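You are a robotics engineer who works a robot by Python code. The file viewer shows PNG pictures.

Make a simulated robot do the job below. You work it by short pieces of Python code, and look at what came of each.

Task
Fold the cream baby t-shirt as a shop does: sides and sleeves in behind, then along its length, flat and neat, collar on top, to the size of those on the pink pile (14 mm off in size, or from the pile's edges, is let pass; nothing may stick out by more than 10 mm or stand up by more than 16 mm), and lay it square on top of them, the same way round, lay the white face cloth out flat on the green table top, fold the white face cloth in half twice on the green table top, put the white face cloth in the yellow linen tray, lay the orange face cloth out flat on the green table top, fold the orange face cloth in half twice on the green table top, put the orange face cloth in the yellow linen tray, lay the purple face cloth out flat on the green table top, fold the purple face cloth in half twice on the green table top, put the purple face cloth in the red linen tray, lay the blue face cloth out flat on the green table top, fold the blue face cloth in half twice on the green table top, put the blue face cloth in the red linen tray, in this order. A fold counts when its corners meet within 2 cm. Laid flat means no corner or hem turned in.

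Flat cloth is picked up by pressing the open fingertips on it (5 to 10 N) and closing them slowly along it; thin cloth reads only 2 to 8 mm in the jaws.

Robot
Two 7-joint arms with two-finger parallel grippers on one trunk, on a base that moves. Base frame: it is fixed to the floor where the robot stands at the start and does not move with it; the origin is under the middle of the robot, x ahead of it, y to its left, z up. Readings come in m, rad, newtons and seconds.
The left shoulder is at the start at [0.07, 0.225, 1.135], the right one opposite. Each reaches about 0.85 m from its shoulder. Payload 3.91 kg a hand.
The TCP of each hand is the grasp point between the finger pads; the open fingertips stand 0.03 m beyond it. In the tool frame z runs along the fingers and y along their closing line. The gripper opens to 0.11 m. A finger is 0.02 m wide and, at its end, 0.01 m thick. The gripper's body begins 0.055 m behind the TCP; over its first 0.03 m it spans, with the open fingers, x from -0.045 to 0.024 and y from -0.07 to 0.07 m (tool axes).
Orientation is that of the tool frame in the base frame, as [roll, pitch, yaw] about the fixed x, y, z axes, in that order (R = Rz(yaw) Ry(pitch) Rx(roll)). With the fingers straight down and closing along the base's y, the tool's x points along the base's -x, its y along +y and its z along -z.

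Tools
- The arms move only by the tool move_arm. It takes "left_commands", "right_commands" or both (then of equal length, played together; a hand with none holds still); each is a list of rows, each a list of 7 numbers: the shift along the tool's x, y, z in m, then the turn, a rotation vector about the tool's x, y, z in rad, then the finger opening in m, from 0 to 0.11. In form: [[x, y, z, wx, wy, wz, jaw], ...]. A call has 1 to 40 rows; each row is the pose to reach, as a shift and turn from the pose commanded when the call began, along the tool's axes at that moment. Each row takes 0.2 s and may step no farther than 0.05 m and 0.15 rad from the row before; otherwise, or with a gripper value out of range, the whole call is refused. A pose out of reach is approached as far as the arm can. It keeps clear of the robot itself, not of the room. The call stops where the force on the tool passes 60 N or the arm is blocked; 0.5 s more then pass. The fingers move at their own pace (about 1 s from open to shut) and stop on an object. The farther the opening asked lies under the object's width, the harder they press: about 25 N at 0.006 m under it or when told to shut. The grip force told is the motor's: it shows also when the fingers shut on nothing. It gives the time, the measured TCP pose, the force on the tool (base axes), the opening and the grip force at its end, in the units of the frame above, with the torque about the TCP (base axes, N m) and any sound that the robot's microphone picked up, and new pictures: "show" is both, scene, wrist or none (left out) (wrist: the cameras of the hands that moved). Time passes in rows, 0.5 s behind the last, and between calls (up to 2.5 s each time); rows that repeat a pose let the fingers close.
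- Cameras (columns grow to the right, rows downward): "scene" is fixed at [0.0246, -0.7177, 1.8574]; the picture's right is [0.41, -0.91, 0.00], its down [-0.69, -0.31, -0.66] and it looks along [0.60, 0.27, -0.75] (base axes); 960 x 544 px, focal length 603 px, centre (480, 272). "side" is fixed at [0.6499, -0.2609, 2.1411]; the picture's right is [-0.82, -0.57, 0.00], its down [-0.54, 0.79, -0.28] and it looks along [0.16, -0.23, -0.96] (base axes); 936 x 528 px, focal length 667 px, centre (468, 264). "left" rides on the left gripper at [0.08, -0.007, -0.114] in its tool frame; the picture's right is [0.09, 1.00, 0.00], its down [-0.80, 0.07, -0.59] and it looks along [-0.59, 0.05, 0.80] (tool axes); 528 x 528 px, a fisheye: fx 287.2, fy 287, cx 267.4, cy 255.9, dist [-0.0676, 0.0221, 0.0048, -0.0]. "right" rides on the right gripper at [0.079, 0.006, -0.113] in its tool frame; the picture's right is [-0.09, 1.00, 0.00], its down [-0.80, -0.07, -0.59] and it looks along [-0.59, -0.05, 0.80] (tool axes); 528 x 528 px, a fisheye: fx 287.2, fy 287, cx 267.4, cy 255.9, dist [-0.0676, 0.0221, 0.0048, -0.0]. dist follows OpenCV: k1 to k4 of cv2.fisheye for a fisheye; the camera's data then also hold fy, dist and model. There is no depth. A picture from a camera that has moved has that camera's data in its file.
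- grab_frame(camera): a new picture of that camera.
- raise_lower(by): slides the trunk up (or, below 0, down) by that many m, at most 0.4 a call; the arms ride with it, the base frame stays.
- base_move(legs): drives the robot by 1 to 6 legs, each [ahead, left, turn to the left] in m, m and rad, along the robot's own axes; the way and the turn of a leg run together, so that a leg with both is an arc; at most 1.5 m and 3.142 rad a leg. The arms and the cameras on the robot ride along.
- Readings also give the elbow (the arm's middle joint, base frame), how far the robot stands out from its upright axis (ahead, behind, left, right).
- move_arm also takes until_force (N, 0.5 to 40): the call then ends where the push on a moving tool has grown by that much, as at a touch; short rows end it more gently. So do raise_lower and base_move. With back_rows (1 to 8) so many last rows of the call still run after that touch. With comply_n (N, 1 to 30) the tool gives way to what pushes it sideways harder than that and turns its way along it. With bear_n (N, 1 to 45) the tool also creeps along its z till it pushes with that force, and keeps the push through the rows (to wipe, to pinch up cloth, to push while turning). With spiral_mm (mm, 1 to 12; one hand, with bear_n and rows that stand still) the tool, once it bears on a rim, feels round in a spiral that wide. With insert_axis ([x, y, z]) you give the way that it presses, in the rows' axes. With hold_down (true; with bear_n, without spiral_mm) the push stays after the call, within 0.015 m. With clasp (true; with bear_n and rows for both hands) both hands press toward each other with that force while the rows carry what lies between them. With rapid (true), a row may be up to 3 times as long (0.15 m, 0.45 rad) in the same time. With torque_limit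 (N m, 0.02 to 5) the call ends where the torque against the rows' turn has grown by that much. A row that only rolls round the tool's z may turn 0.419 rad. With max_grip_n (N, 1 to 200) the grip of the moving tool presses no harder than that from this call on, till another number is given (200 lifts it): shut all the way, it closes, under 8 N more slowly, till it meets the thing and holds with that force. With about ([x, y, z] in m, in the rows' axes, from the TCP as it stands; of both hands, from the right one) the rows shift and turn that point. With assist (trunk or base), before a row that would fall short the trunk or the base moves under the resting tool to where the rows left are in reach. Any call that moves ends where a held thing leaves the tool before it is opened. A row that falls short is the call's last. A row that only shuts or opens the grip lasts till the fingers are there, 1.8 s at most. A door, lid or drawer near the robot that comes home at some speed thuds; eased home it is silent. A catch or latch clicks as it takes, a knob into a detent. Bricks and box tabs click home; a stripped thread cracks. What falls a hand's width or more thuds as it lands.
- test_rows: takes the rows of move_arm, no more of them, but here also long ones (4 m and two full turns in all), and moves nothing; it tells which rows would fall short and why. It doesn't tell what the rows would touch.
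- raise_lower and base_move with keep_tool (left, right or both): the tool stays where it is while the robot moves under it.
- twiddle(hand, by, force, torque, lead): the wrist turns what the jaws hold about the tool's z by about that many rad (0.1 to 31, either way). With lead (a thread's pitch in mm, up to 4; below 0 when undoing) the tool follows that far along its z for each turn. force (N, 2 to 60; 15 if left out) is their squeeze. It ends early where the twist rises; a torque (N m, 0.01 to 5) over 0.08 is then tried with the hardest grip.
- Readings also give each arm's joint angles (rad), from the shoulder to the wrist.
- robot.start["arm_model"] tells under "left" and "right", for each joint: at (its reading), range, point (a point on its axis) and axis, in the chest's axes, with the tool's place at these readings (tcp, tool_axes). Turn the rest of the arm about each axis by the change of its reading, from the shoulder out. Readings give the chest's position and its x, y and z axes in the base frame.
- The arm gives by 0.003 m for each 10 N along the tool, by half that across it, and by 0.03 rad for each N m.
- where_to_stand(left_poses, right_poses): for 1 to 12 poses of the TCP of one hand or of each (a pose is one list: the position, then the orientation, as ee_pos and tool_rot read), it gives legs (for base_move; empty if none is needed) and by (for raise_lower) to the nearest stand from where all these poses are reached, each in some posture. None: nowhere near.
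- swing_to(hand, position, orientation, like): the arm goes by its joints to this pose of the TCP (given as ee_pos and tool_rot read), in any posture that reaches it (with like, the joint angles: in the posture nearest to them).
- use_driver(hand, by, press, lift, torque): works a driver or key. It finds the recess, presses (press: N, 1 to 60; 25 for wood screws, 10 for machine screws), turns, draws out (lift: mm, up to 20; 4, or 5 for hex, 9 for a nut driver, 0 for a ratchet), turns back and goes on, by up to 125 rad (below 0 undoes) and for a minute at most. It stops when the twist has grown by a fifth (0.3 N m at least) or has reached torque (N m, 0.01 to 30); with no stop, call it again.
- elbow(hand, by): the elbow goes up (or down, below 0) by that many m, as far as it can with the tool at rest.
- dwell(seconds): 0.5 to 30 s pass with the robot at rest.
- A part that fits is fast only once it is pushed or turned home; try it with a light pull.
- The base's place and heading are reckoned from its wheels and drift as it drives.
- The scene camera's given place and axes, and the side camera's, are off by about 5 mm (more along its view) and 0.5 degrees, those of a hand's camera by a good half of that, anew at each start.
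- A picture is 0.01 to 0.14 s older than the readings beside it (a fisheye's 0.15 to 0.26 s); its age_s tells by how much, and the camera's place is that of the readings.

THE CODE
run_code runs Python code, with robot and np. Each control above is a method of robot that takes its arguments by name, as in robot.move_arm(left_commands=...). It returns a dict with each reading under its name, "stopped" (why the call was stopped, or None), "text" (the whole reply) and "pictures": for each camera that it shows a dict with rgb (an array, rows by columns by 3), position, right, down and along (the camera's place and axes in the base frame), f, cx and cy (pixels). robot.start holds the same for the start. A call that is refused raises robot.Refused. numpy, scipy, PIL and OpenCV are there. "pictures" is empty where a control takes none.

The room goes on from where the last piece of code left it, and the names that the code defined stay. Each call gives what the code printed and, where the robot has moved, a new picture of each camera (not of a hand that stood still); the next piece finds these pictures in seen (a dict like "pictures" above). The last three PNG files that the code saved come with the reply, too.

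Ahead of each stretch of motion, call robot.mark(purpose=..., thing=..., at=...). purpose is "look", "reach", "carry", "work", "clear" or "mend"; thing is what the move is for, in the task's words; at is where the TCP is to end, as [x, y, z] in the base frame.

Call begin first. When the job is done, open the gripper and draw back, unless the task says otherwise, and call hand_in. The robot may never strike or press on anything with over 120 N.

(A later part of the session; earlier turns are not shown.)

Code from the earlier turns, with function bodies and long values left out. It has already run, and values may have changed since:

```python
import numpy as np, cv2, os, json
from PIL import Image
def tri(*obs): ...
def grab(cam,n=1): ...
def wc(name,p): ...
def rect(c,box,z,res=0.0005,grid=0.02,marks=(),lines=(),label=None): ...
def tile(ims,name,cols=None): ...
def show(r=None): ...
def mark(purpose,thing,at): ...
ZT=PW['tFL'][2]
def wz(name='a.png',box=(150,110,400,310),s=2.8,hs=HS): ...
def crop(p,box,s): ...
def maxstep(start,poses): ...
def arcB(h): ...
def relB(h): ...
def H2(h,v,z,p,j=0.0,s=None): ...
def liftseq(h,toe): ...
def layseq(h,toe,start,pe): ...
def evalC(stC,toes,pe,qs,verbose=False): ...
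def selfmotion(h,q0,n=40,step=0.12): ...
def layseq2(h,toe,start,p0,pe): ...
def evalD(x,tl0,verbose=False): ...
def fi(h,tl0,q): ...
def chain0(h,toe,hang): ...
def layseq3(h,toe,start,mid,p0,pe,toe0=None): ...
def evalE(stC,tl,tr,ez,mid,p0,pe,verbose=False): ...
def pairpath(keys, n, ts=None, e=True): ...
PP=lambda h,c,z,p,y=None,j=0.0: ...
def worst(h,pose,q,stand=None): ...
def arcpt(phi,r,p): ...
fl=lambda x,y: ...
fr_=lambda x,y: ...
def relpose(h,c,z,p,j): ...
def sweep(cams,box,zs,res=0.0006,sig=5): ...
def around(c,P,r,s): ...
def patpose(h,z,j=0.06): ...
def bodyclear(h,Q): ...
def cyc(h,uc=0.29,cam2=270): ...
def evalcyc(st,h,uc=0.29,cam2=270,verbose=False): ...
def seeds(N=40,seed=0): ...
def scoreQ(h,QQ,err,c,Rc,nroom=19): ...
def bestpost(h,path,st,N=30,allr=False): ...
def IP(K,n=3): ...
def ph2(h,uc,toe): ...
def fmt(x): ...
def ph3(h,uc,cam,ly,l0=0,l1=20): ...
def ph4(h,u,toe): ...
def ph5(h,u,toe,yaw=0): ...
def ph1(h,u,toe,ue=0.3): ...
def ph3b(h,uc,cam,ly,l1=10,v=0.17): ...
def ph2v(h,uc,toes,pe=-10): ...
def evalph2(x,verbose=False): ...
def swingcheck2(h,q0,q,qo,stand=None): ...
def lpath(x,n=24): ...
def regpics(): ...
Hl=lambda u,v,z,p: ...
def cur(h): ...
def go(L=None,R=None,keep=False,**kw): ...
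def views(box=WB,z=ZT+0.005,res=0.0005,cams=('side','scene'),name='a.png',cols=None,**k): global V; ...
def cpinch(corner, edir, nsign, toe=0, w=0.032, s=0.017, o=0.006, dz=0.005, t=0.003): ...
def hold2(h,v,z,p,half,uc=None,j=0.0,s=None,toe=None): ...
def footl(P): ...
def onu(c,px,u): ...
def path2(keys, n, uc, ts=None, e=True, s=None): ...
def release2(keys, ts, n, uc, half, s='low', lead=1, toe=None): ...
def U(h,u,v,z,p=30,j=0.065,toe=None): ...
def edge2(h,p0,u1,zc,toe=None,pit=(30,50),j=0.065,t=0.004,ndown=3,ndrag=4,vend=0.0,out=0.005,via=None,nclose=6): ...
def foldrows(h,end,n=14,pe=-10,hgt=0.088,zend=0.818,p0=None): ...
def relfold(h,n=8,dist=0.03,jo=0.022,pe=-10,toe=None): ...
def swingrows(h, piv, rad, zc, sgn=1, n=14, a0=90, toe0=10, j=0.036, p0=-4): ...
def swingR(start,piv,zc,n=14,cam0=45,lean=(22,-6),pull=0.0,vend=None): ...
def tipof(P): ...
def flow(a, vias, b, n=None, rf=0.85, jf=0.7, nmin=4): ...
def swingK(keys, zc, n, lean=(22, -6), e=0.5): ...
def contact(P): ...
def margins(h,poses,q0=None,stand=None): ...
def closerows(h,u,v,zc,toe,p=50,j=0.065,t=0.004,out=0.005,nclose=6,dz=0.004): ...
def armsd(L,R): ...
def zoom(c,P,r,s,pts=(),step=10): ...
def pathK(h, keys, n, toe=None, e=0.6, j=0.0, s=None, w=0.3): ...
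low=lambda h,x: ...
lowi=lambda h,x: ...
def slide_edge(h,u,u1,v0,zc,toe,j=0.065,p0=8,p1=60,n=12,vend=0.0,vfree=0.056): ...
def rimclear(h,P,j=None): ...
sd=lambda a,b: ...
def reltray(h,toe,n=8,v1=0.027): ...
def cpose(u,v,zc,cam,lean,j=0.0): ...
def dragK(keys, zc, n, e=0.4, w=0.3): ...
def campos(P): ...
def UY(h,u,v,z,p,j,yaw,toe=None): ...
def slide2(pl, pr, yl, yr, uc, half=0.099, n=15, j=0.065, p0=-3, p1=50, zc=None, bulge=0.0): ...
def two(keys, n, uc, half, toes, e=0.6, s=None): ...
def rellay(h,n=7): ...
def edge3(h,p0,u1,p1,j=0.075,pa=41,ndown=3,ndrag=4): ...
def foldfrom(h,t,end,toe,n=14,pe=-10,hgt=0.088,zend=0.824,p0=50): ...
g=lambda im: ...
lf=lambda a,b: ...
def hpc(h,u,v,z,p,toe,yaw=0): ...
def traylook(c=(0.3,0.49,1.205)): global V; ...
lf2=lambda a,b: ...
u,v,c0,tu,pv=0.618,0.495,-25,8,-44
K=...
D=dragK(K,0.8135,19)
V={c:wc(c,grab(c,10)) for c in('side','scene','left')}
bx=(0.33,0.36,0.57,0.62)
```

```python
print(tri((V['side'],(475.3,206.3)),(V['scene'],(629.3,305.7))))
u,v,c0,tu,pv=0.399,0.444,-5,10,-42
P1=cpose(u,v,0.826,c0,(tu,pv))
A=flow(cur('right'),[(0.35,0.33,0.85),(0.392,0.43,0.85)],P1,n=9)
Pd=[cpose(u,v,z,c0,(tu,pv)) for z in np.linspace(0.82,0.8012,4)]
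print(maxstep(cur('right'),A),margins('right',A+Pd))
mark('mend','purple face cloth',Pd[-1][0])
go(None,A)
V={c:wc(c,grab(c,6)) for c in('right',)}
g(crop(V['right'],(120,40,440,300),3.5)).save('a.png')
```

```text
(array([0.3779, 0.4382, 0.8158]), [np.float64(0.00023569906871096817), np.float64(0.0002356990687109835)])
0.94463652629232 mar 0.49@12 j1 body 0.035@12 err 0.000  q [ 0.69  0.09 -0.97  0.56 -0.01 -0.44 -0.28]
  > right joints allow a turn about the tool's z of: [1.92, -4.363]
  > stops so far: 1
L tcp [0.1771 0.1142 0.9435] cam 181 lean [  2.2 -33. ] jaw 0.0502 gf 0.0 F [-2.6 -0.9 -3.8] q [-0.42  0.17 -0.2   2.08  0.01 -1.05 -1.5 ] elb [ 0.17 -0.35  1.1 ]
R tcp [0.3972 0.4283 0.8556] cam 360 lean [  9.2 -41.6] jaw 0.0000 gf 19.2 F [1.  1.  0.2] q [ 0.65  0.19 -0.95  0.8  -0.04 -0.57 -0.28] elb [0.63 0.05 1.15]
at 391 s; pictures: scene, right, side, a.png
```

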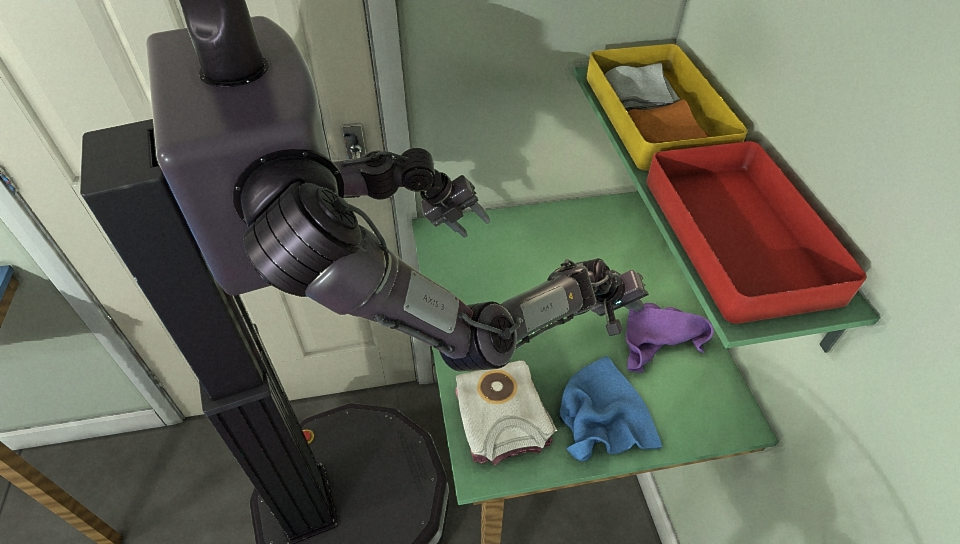

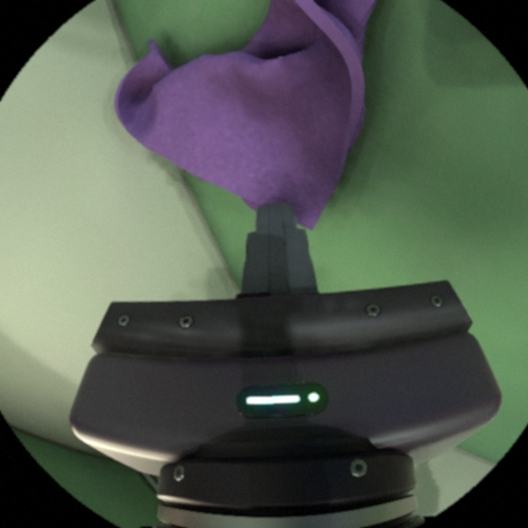

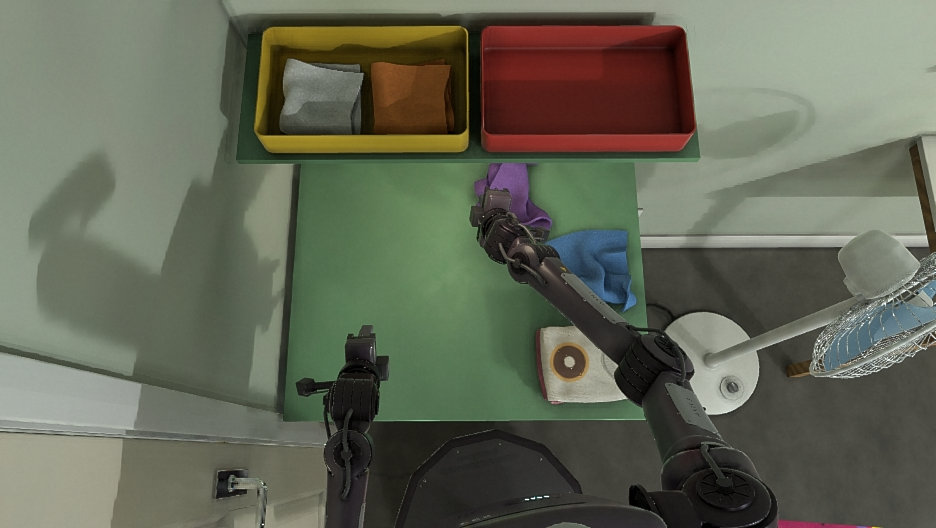

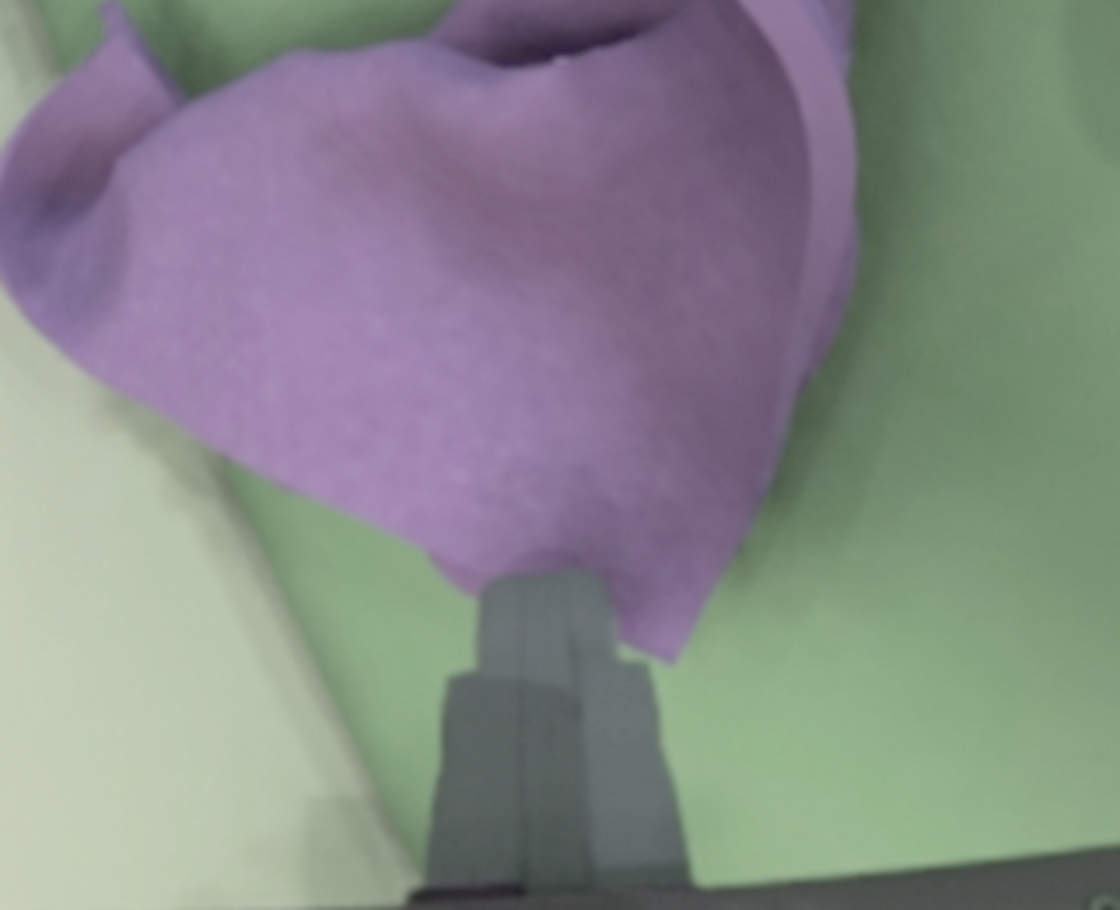

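```python
import inspect, time
views(box=(0.2,0.15,0.72,0.61),z=0.81,res=0.0006)
```

```text
at 391 s; pictures: a.png
```

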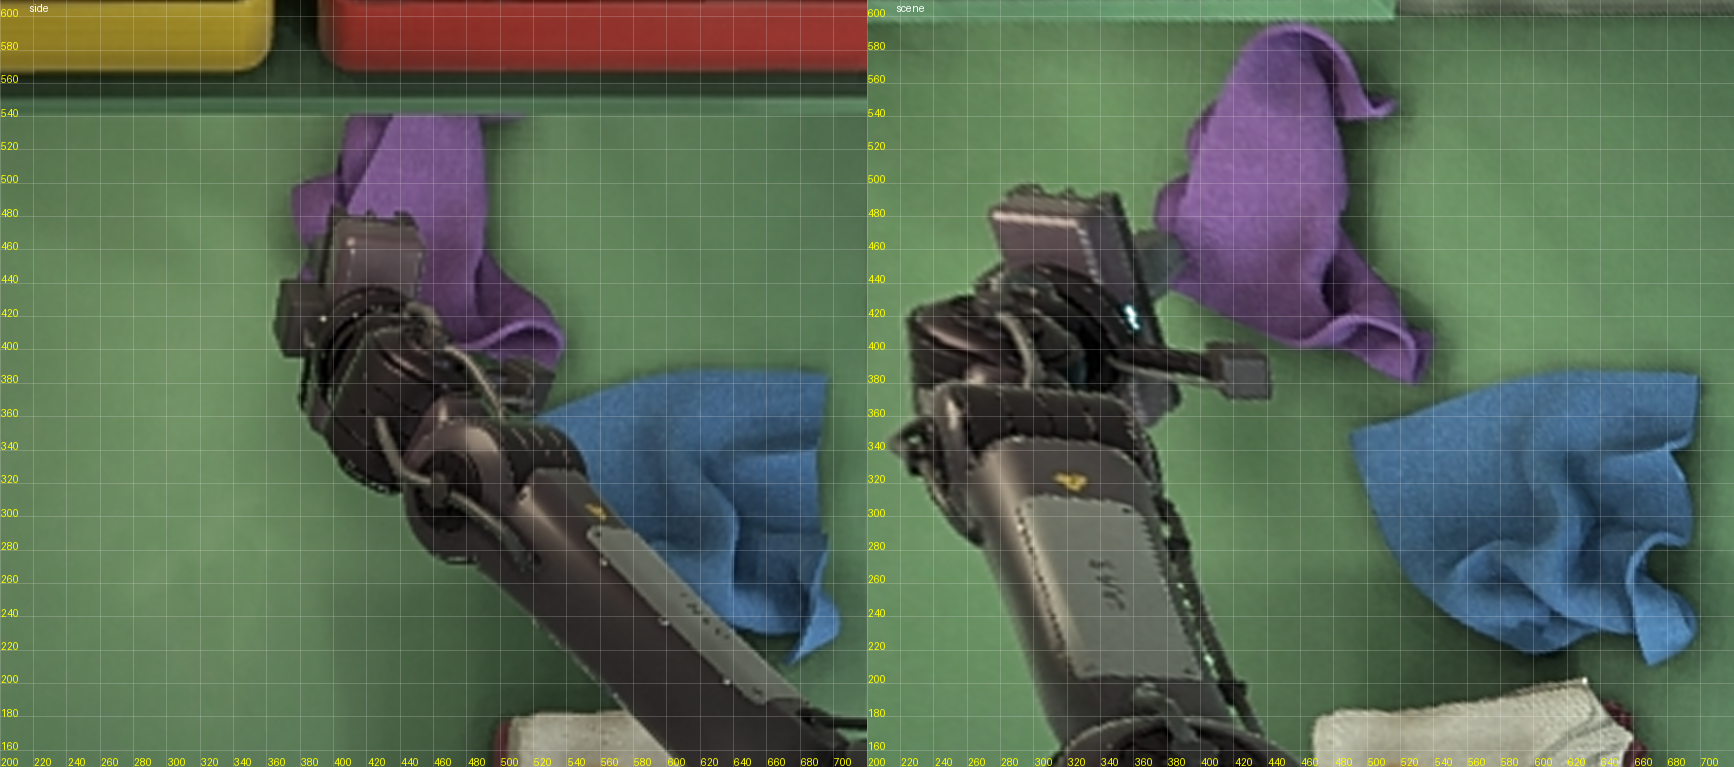

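```python
show()
print([np.round(contact(p),4) for p in Pd])
tile([Image.fromarray(V['right']['rgb']).resize((900,900)),Image.fromarray(V['scene']['rgb'])],'a.png')
```

```text
L tcp [0.1771 0.1142 0.9435] cam 181 lean [  2.2 -33. ] jaw 0.0502 gf 0.0 F [-2.6 -0.9 -3.8] q [-0.42  0.17 -0.2   2.08  0.01 -1.05 -1.5 ] elb [ 0.17 -0.35  1.1 ]
R tcp [0.3972 0.4283 0.8556] cam 360 lean [  9.2 -41.6] jaw 0.0000 gf 19.2 F [1.  1.  0.2] q [ 0.65  0.19 -0.95  0.8  -0.04 -0.57 -0.28] elb [0.63 0.05 1.15]
[array([0.399 , 0.444 , 0.8201]), array([0.399 , 0.444 , 0.8138]), array([0.399 , 0.444 , 0.8075]), array([0.399 , 0.444 , 0.8013])]
at 391 s; pictures: a.png
```

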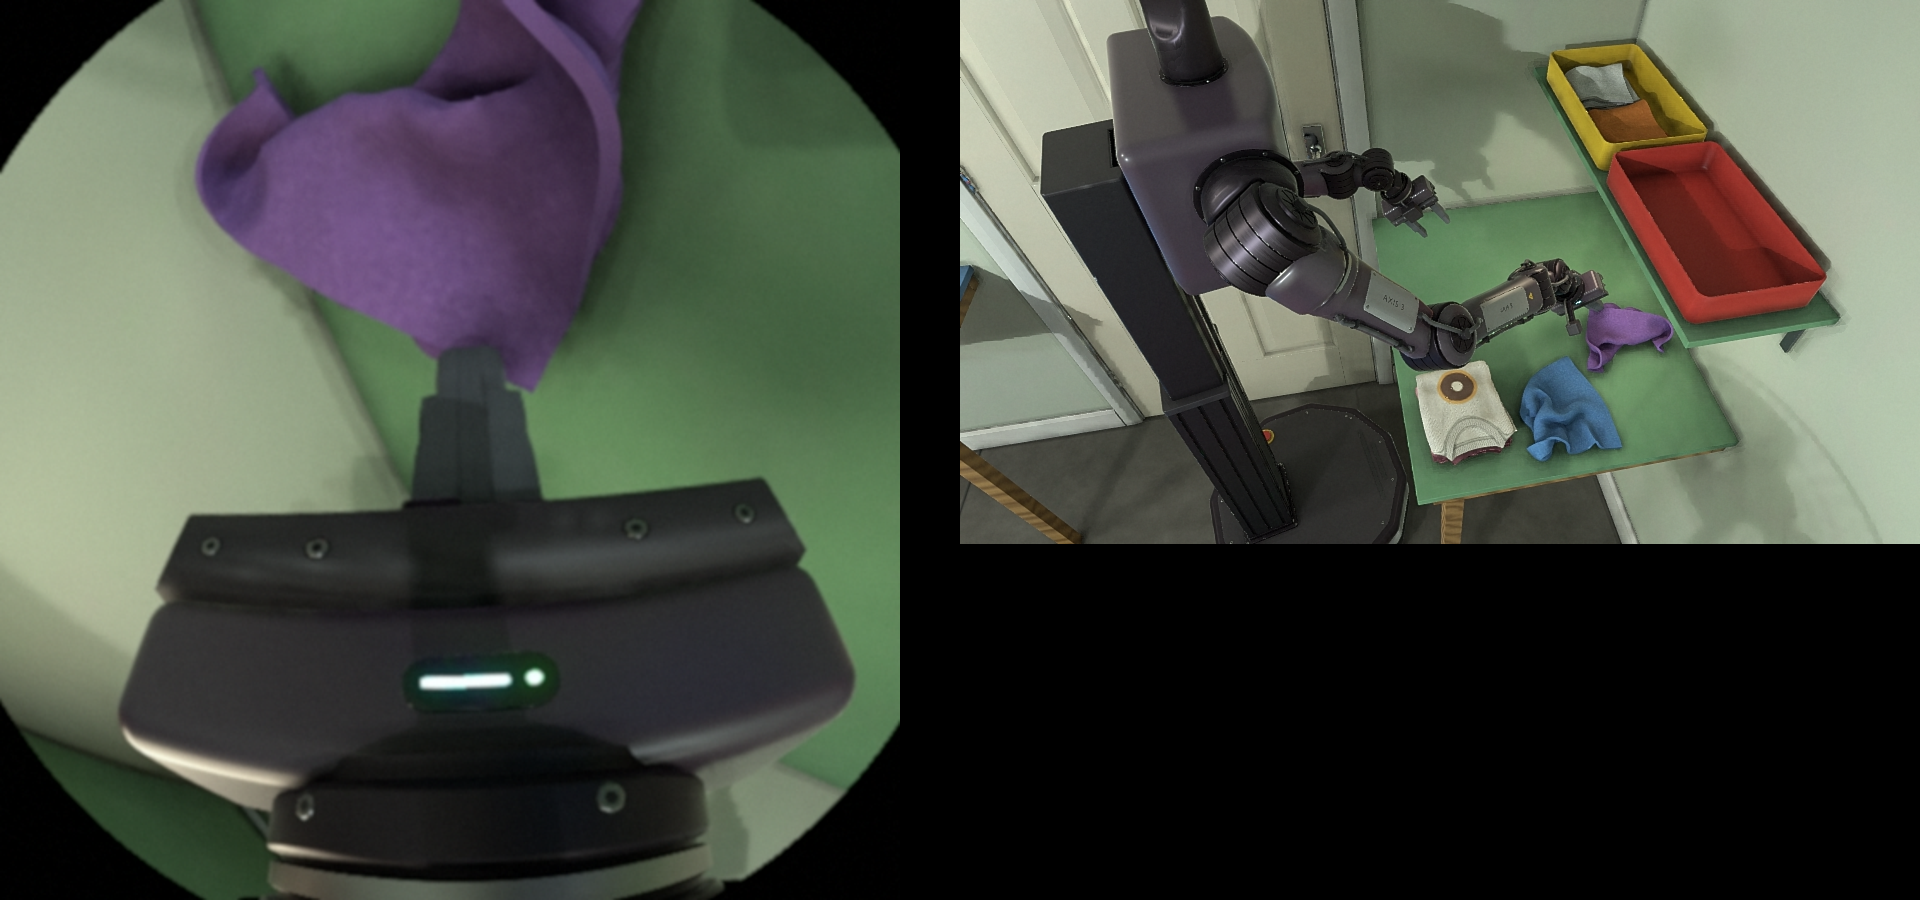

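```python
mark('reach','purple face cloth',Pd[-1][0])
r=go(R=Pd,keep=True,until_force=7);show(r)
print(contact(cur('right')))
wz(hs=('right',),box=(130,60,430,320),s=3)
```

```text
STOPPED: stopped in row 4 (right hand): the force on the tool changed by as much as was asked; the commanded pose now lies on the row's line, as far along as the tool got
  > right joints allow a turn about the tool's z of: [2.094, -4.363]
  > stops so far: 1
  > stopped in row 4 (right hand): the force on the tool changed by as much as was asked; the commanded pose now lies on the row's line, as far along as the tool got
L tcp [0.177  0.1145 0.9433] cam 181 lean [  2.2 -33. ] jaw 0.0502 gf 0.0 F [-2.7 -1.9 -3.6] q [-0.42  0.17 -0.2   2.08  0.01 -1.05 -1.5 ] elb [ 0.17 -0.35  1.1 ]
R tcp [0.3962 0.4316 0.835 ] cam 360 lean [  9.1 -41.7] jaw 0.0000 gf 19.6 F [0.5 2.  4.5] q [ 0.68  0.12 -0.97  0.64 -0.01 -0.48 -0.29] elb [0.61 0.05 1.15]
STOPPED: stopped in row 4 (right hand): the force on the tool changed by as much as was asked; the commanded pose now lies on the row's line, as far along as the tool got
  > right joints allow a turn about the tool's z of: [2.094, -4.363]
  > stops so far: 1
  > stopped in row 4 (right hand): the force on the tool changed by as much as was asked; the commanded pose now lies on the row's line, as far along as the tool got
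L tcp [0.177  0.1145 0.9433] cam 181 lean [  2.2 -33. ] jaw 0.0502 gf 0.0 F [-2.7 -1.9 -3.6] q [-0.42  0.17 -0.2   2.08  0.01 -1.05 -1.5 ] elb [ 0.17 -0.35  1.1 ]
R tcp [0.3962 0.4316 0.835 ] cam 360 lean [  9.1 -41.7] jaw 0.0000 gf 19.6 F [0.5 2.  4.5] q [ 0.68  0.12 -0.97  0.64 -0.01 -0.48 -0.29] elb [0.61 0.05 1.15]
[0.3987 0.4456 0.8061]
at 393 s; pictures: scene, right, side, a.png
```

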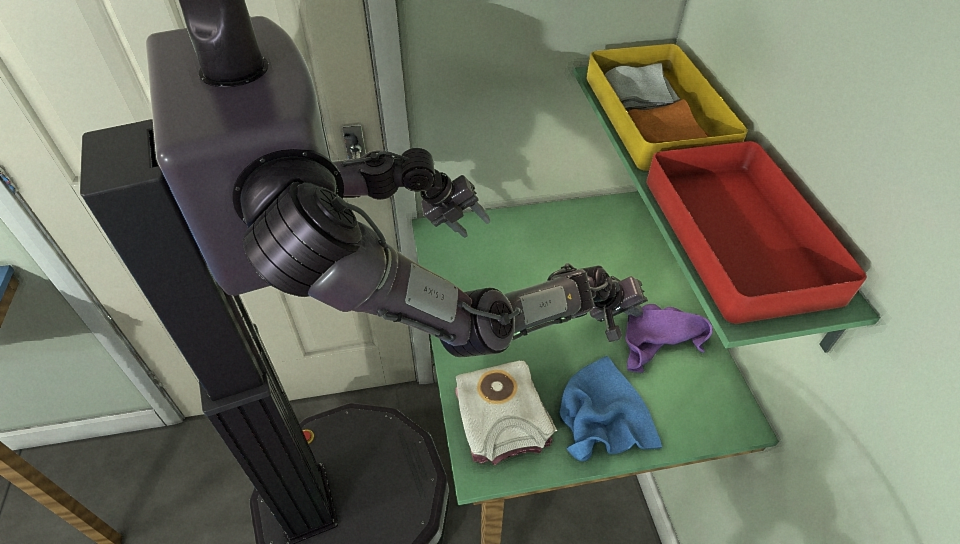

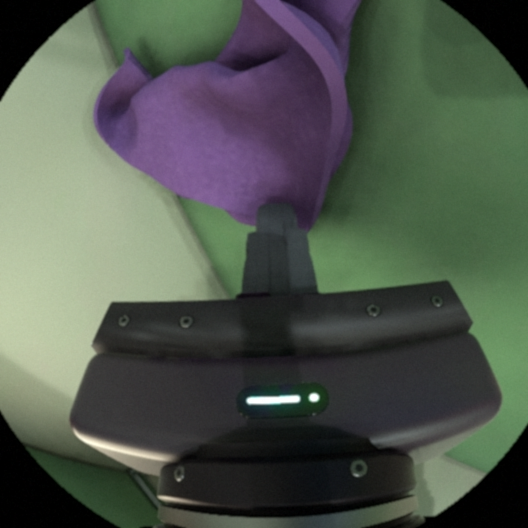

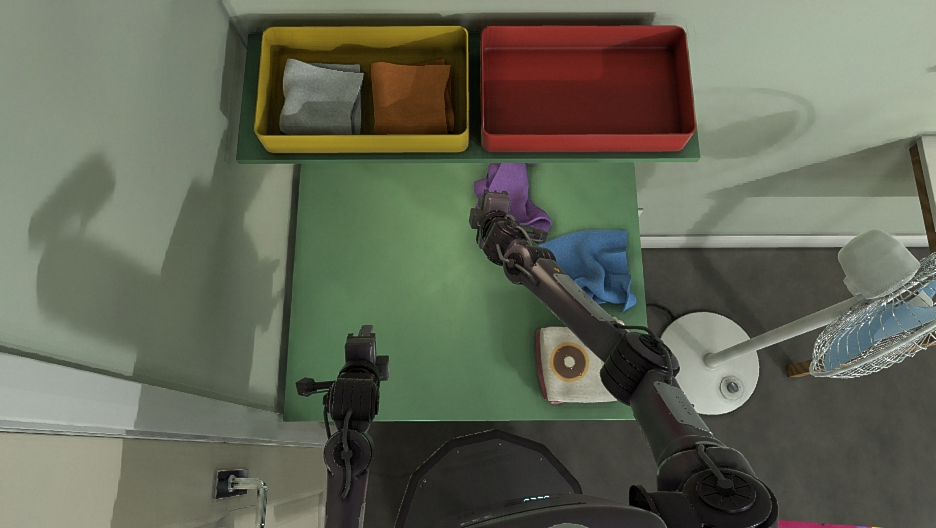

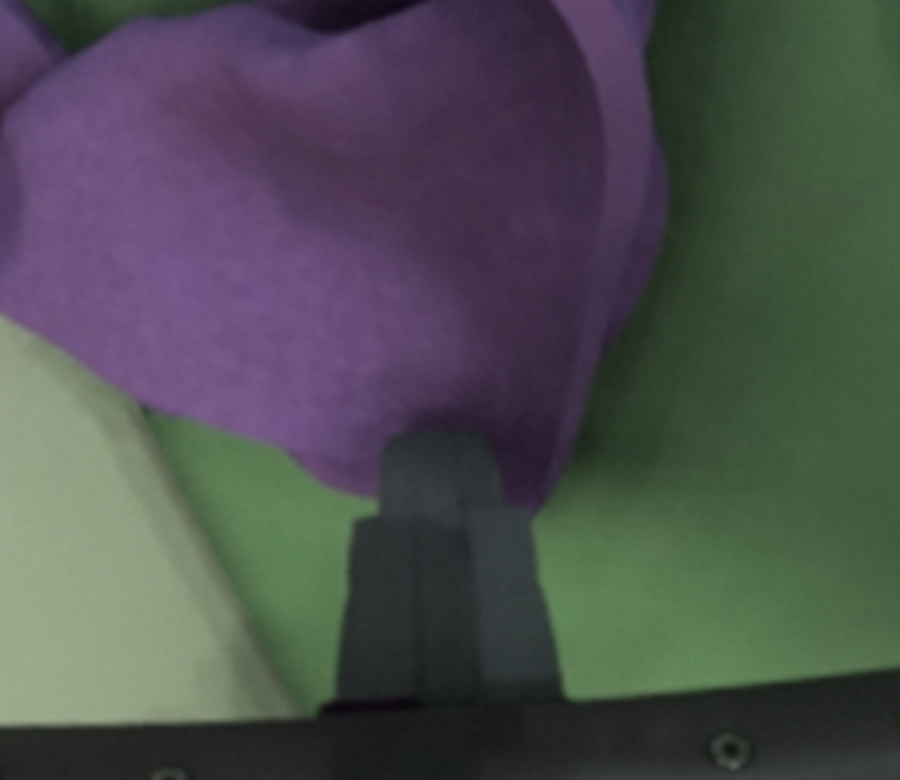

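```python
K1=[(0.399,0.4456,-5,10,-42),(0.368,0.432,-5,10,-41),(0.338,0.40,-5,11,-38)]
R1=[cpose(0.398,0.445,0.8035,-5,(10,-42))]+dragK(K1,0.803,6,e=0.4)
print(margins('right',R1),maxstep(cur('right'),R1))
mark('work','purple face cloth',R1[-1][0])
r=go(R=R1,keep=True)
views(box=(0.2,0.15,0.72,0.61),z=0.81,res=0.0006)
```

```text
mar 0.42@4 j1 body 0.030@4 err 0.000  q [ 0.65  0.03 -0.97  0.66 -0.01 -0.58 -0.27] 0.32373255395640677
  > right joints allow a turn about the tool's z of: [1.396, -4.363]
  > stops so far: 1
L tcp [0.1769 0.1142 0.9433] cam 181 lean [  2.2 -33. ] jaw 0.0502 gf 0.0 F [-2.9 -1.6 -3.5] q [-0.42  0.17 -0.2   2.08  0.01 -1.05 -1.5 ] elb [ 0.17 -0.35  1.1 ]
R tcp [0.3353 0.3879 0.835 ] cam 360 lean [ 10.3 -38.2] jaw 0.0000 gf 19.4 F [2.  1.3 5.1] q [ 0.64  0.04 -0.97  0.71  0.   -0.6  -0.28] elb [0.59 0.04 1.15]
at 395 s; pictures: scene, right, side, a.png
```

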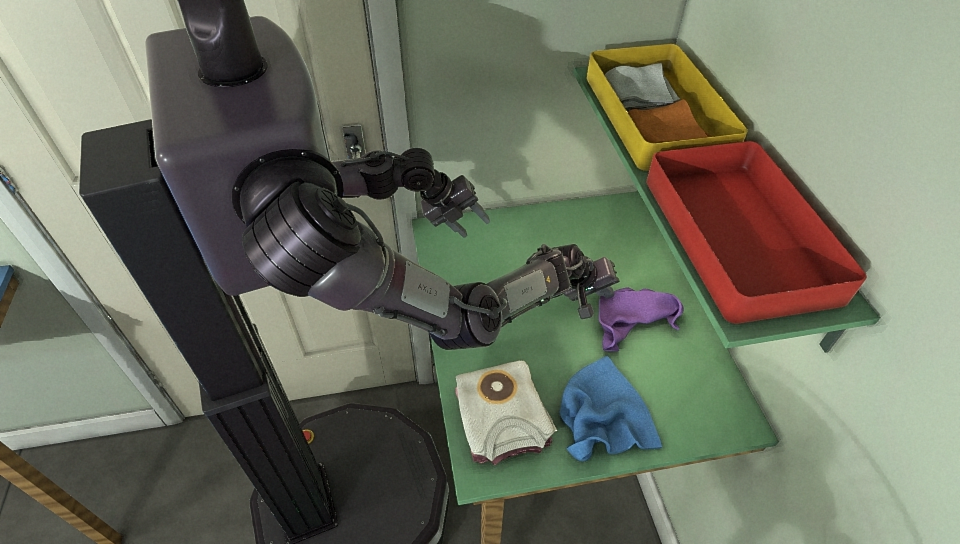

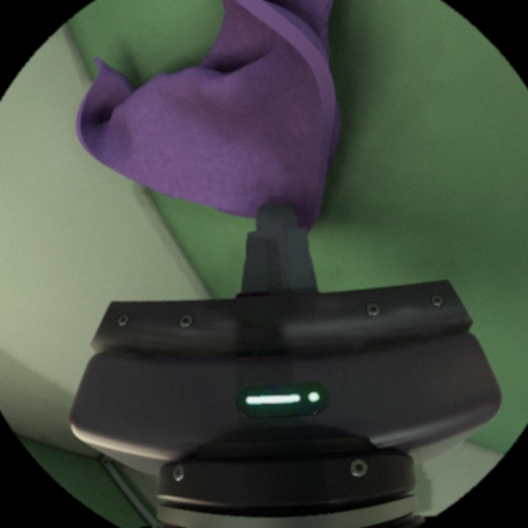

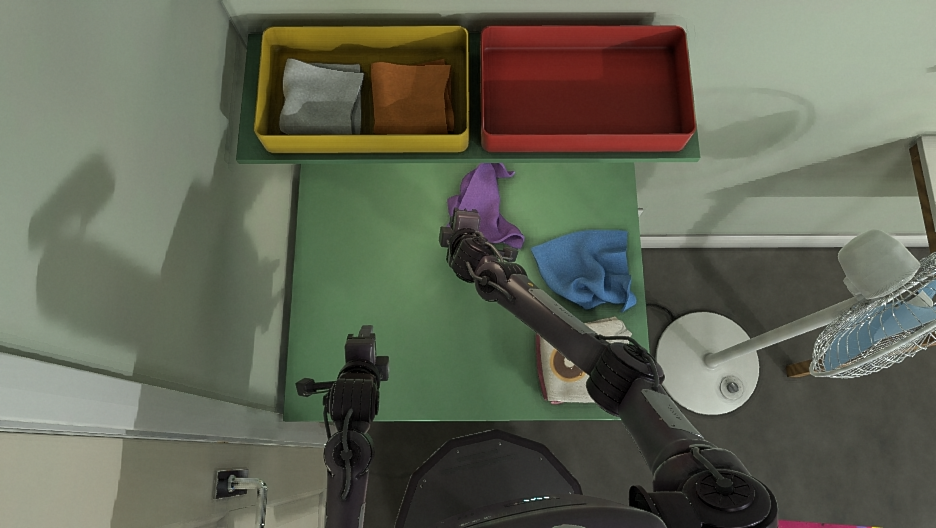

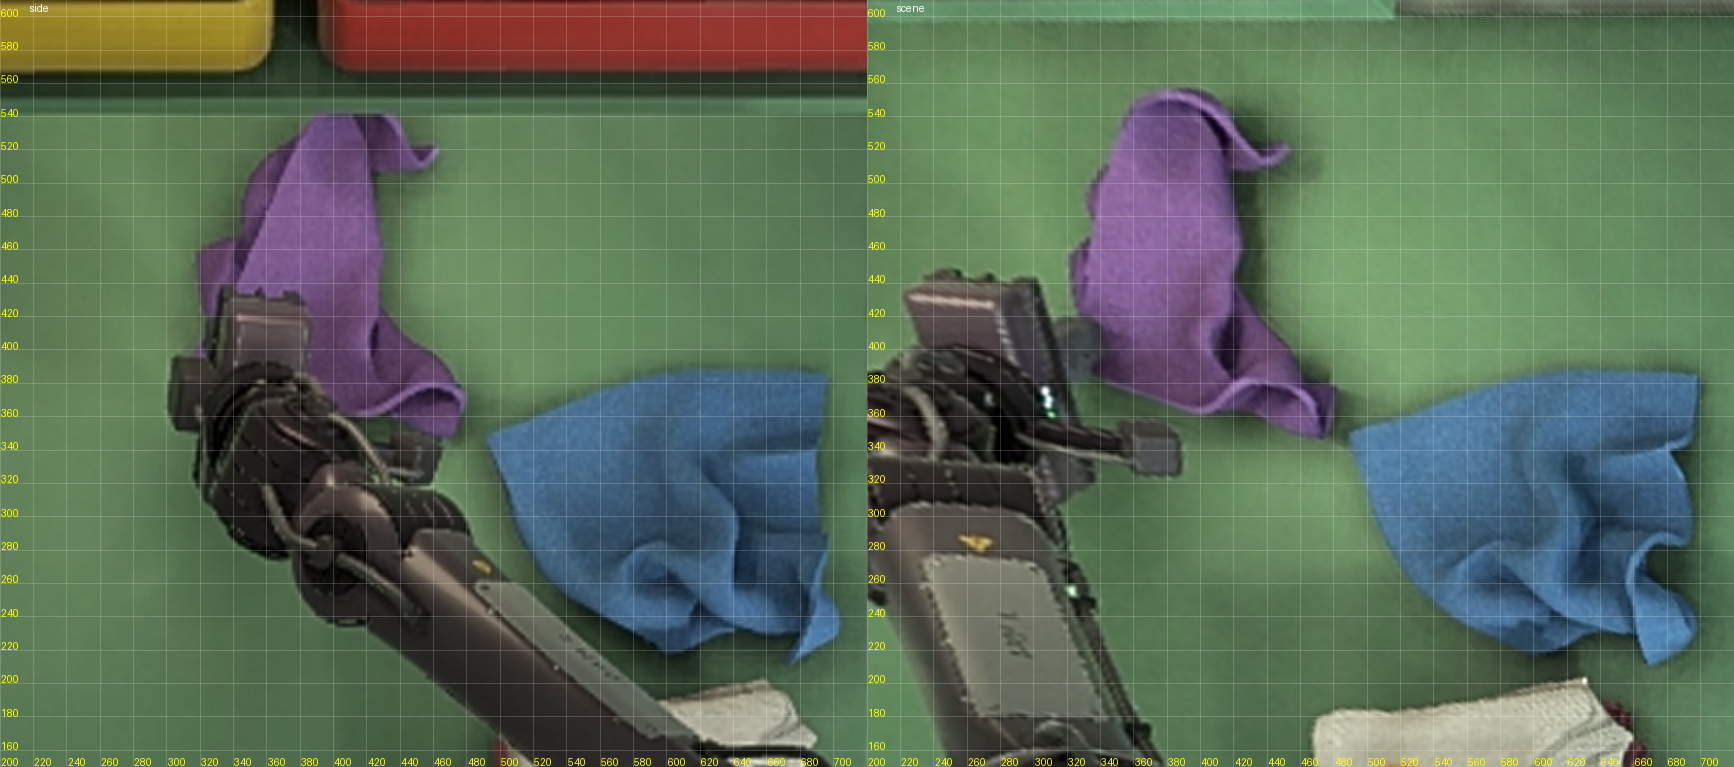

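```python
K2=[(0.338,0.40,-5,11,-38),(0.305,0.32,-3,16,-28),(0.275,0.23,0,22,-17),(0.255,0.16,0,25,-10)]
R2=dragK(K2,0.803,11,e=0.5)
print(margins('right',R2),maxstep(cur('right'),R2))
print(armsd([cur('left')]*len(R2),R2))
for u,v in((0.255,0.16),(0.24,0.16),(0.255,0.2),(0.27,0.2)):
    Lx=flow(cur('left'),[],UY('left',u,v,0.815,-3,0.065,0))
    print(u,v,margins('left',Lx))
```

```text
mar 0.45@0 j1 body 0.032@0 err 0.000  q [ 0.25  0.08 -0.76  1.26 -0.49 -0.84 -0.11] 0.5996966383656178
[0.163 0.152 0.14  0.128 0.115 0.098 0.084 0.072 0.063 0.058 0.056]
0.255 0.16 mar 0.40@6 j1 body 0.029@6 err 0.000  q [ 0.03 -0.01 -0.41  1.47  0.08 -1.56 -1.46]
0.24 0.16 mar 0.40@6 j1 body 0.031@6 err 0.000  q [ 0.02  0.   -0.36  1.48  0.05 -1.56 -1.47]
0.255 0.2 mar 0.35@6 j1 body 0.018@6 err 0.000  q [ 0.16 -0.06 -0.38  1.31  0.07 -1.54 -1.46]
0.27 0.2 mar 0.33@6 j1 body 0.014@6 err 0.000  q [ 0.16 -0.07 -0.42  1.3   0.09 -1.54 -1.45]
at 395 s; pictures: none, as the robot has not moved
```

```python
K2=[(0.338,0.40,-5,11,-38),(0.302,0.32,-3,16,-28),(0.268,0.23,0,22,-17),(0.245,0.16,0,25,-10)]
R2=dragK(K2,0.803,10,e=0.5)
R2=[(p-np.array([0,0,0.0008*min(1,(i+1)/5)]),R,j) for i,(p,R,j) in enumerate(R2)]
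print(armsd([cur('left')]*len(R2),R2))
mark('work','purple face cloth',R2[-1][0])
r=go(R=R2,keep=True)
views(box=(0.12,0.02,0.56,0.42),z=0.81,res=0.0005)
```

```text
[0.161 0.149 0.135 0.121 0.103 0.084 0.069 0.057 0.05  0.047]
  > right joints allow a turn about the tool's z of: [0.873, -4.712]
  > stops so far: 1
L tcp [0.1768 0.1142 0.9433] cam 181 lean [  2.2 -33. ] jaw 0.0502 gf 0.2 F [-2.2 -1.5 -3.5] q [-0.42  0.17 -0.2   2.07  0.01 -1.05 -1.5 ] elb [ 0.17 -0.35  1.1 ]
R tcp [0.2491 0.1618 0.8367] cam 2 lean [ 25.1 -10.1] jaw 0.0000 gf 18.7 F [-0.6  2.8  6.4] q [ 0.26  0.07 -0.78  1.25 -0.46 -0.85 -0.12] elb [ 0.62 -0.06  1.09]
at 397 s; pictures: scene, right, side, a.png
```

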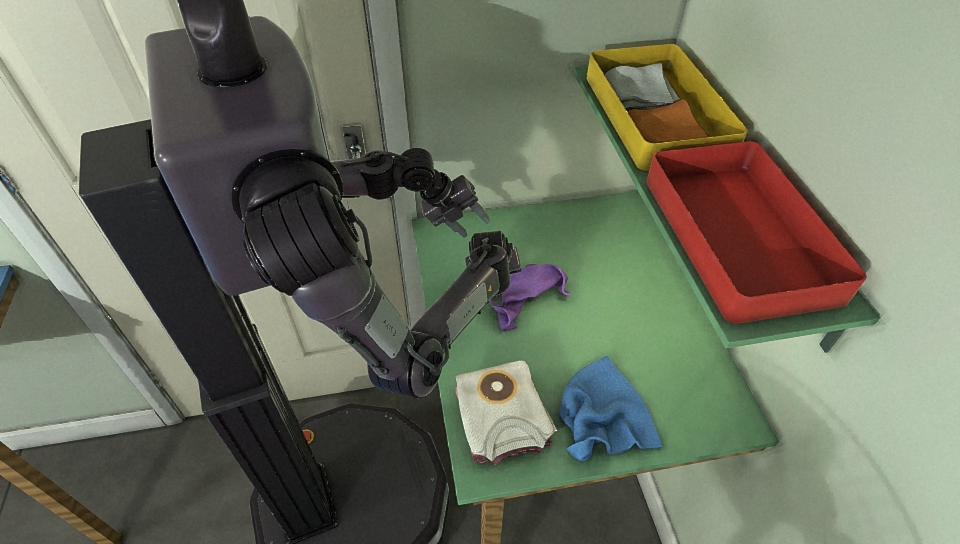

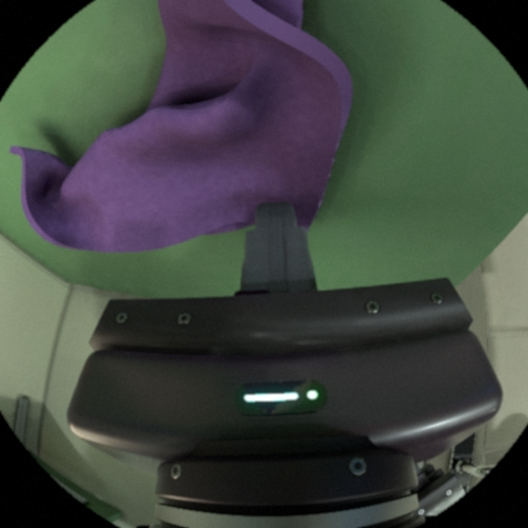

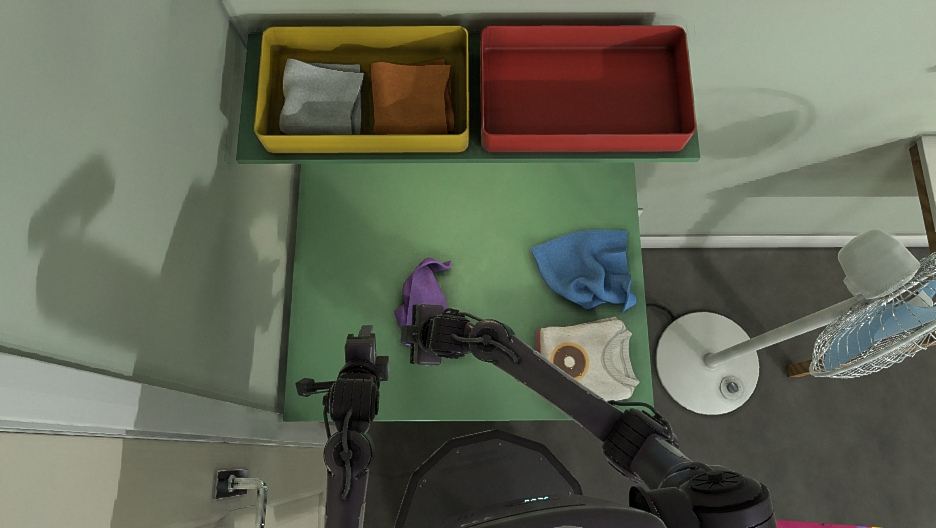

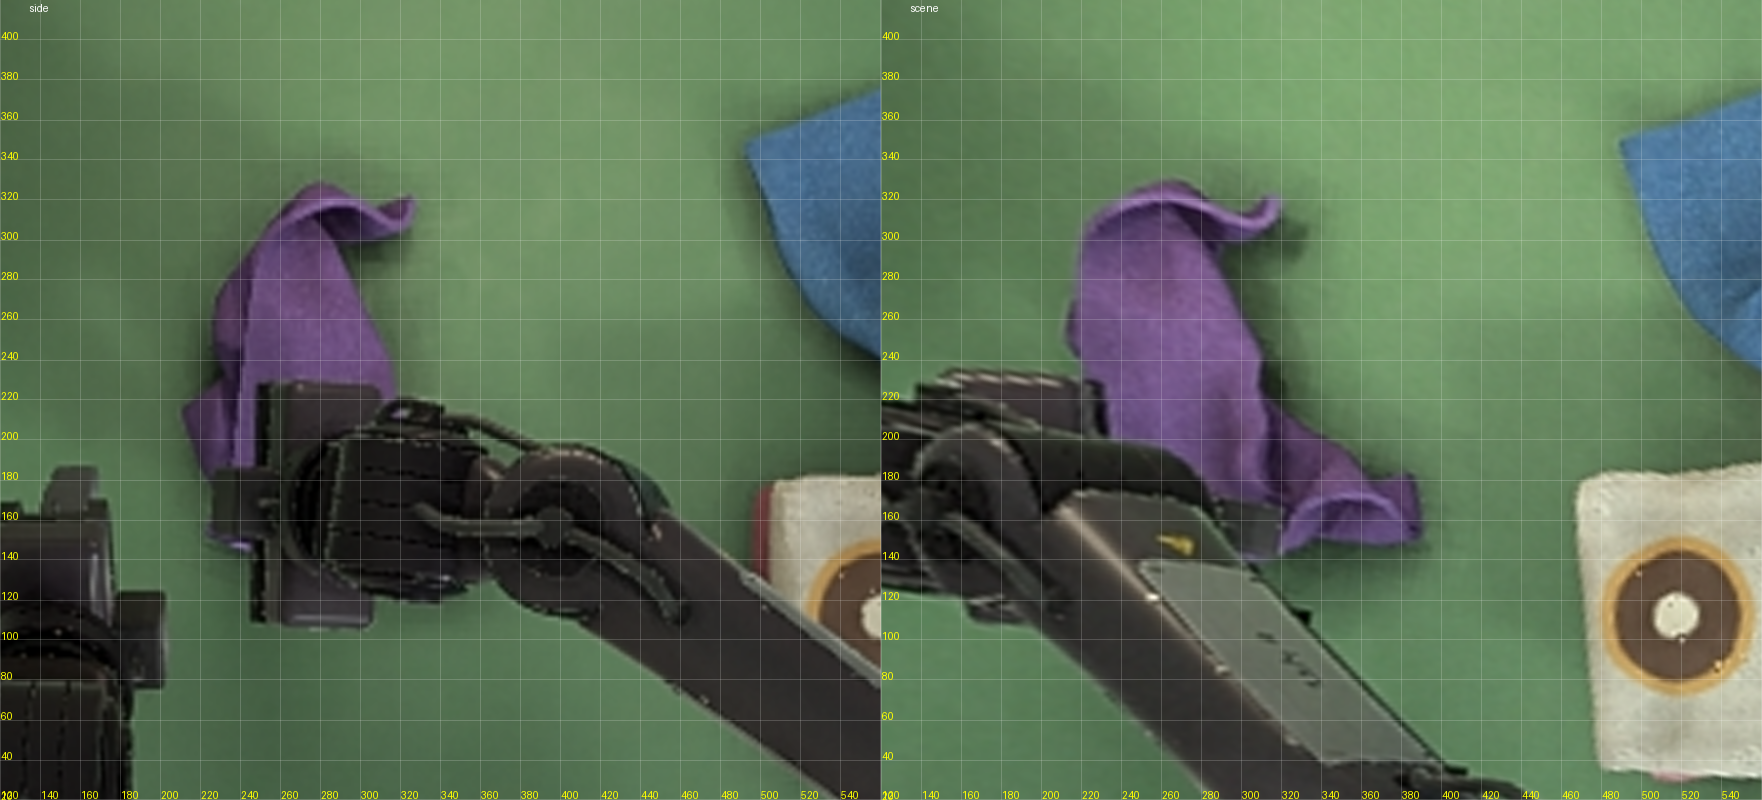

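```python
a=cur('right');b=UY('right',0.40,0.175,0.875,0,0.065,0)
R3=flow(a,[tipof(a)+[0.006,0,0.028],(0.32,0.15,0.875)],b,n=8)
R3=[(p,R,0 if i<1 else j) for i,(p,R,j) in enumerate(R3)]
print(margins('right',R3),maxstep(a,R3))
mark('reach','purple face cloth',R3[-1][0])
r=go(R=R3)
views(box=(0.16,0.08,0.46,0.36),z=0.812,res=0.0004,cams=('side','scene','left','right'),cols=2)
```

```text
mar 0.06@7 j4 body 0.033@1 err 0.000  q [ 0.04  0.15 -0.16  1.63 -1.41 -1.02  0.24] 0.8403311178748151
  > right joints allow a turn about the tool's z of: [1.571, -3.84]
  > stops so far: 1
L tcp [0.1772 0.1145 0.9433] cam 181 lean [  2.2 -33. ] jaw 0.0502 gf 0.1 F [-2.1 -1.3 -3.4] q [-0.42  0.17 -0.2   2.07  0.01 -1.05 -1.5 ] elb [ 0.17 -0.35  1.1 ]
R tcp [0.4129 0.1411 0.9007] cam 0 lean [24.2 -0.2] jaw 0.0652 gf 0.0 F [-0.9  0.3  1.5] q [ 0.04  0.2  -0.22  1.66 -1.37 -0.98  0.26] elb [ 0.68 -0.11  1.09]
at 400 s; pictures: scene, right, side, a.png
```

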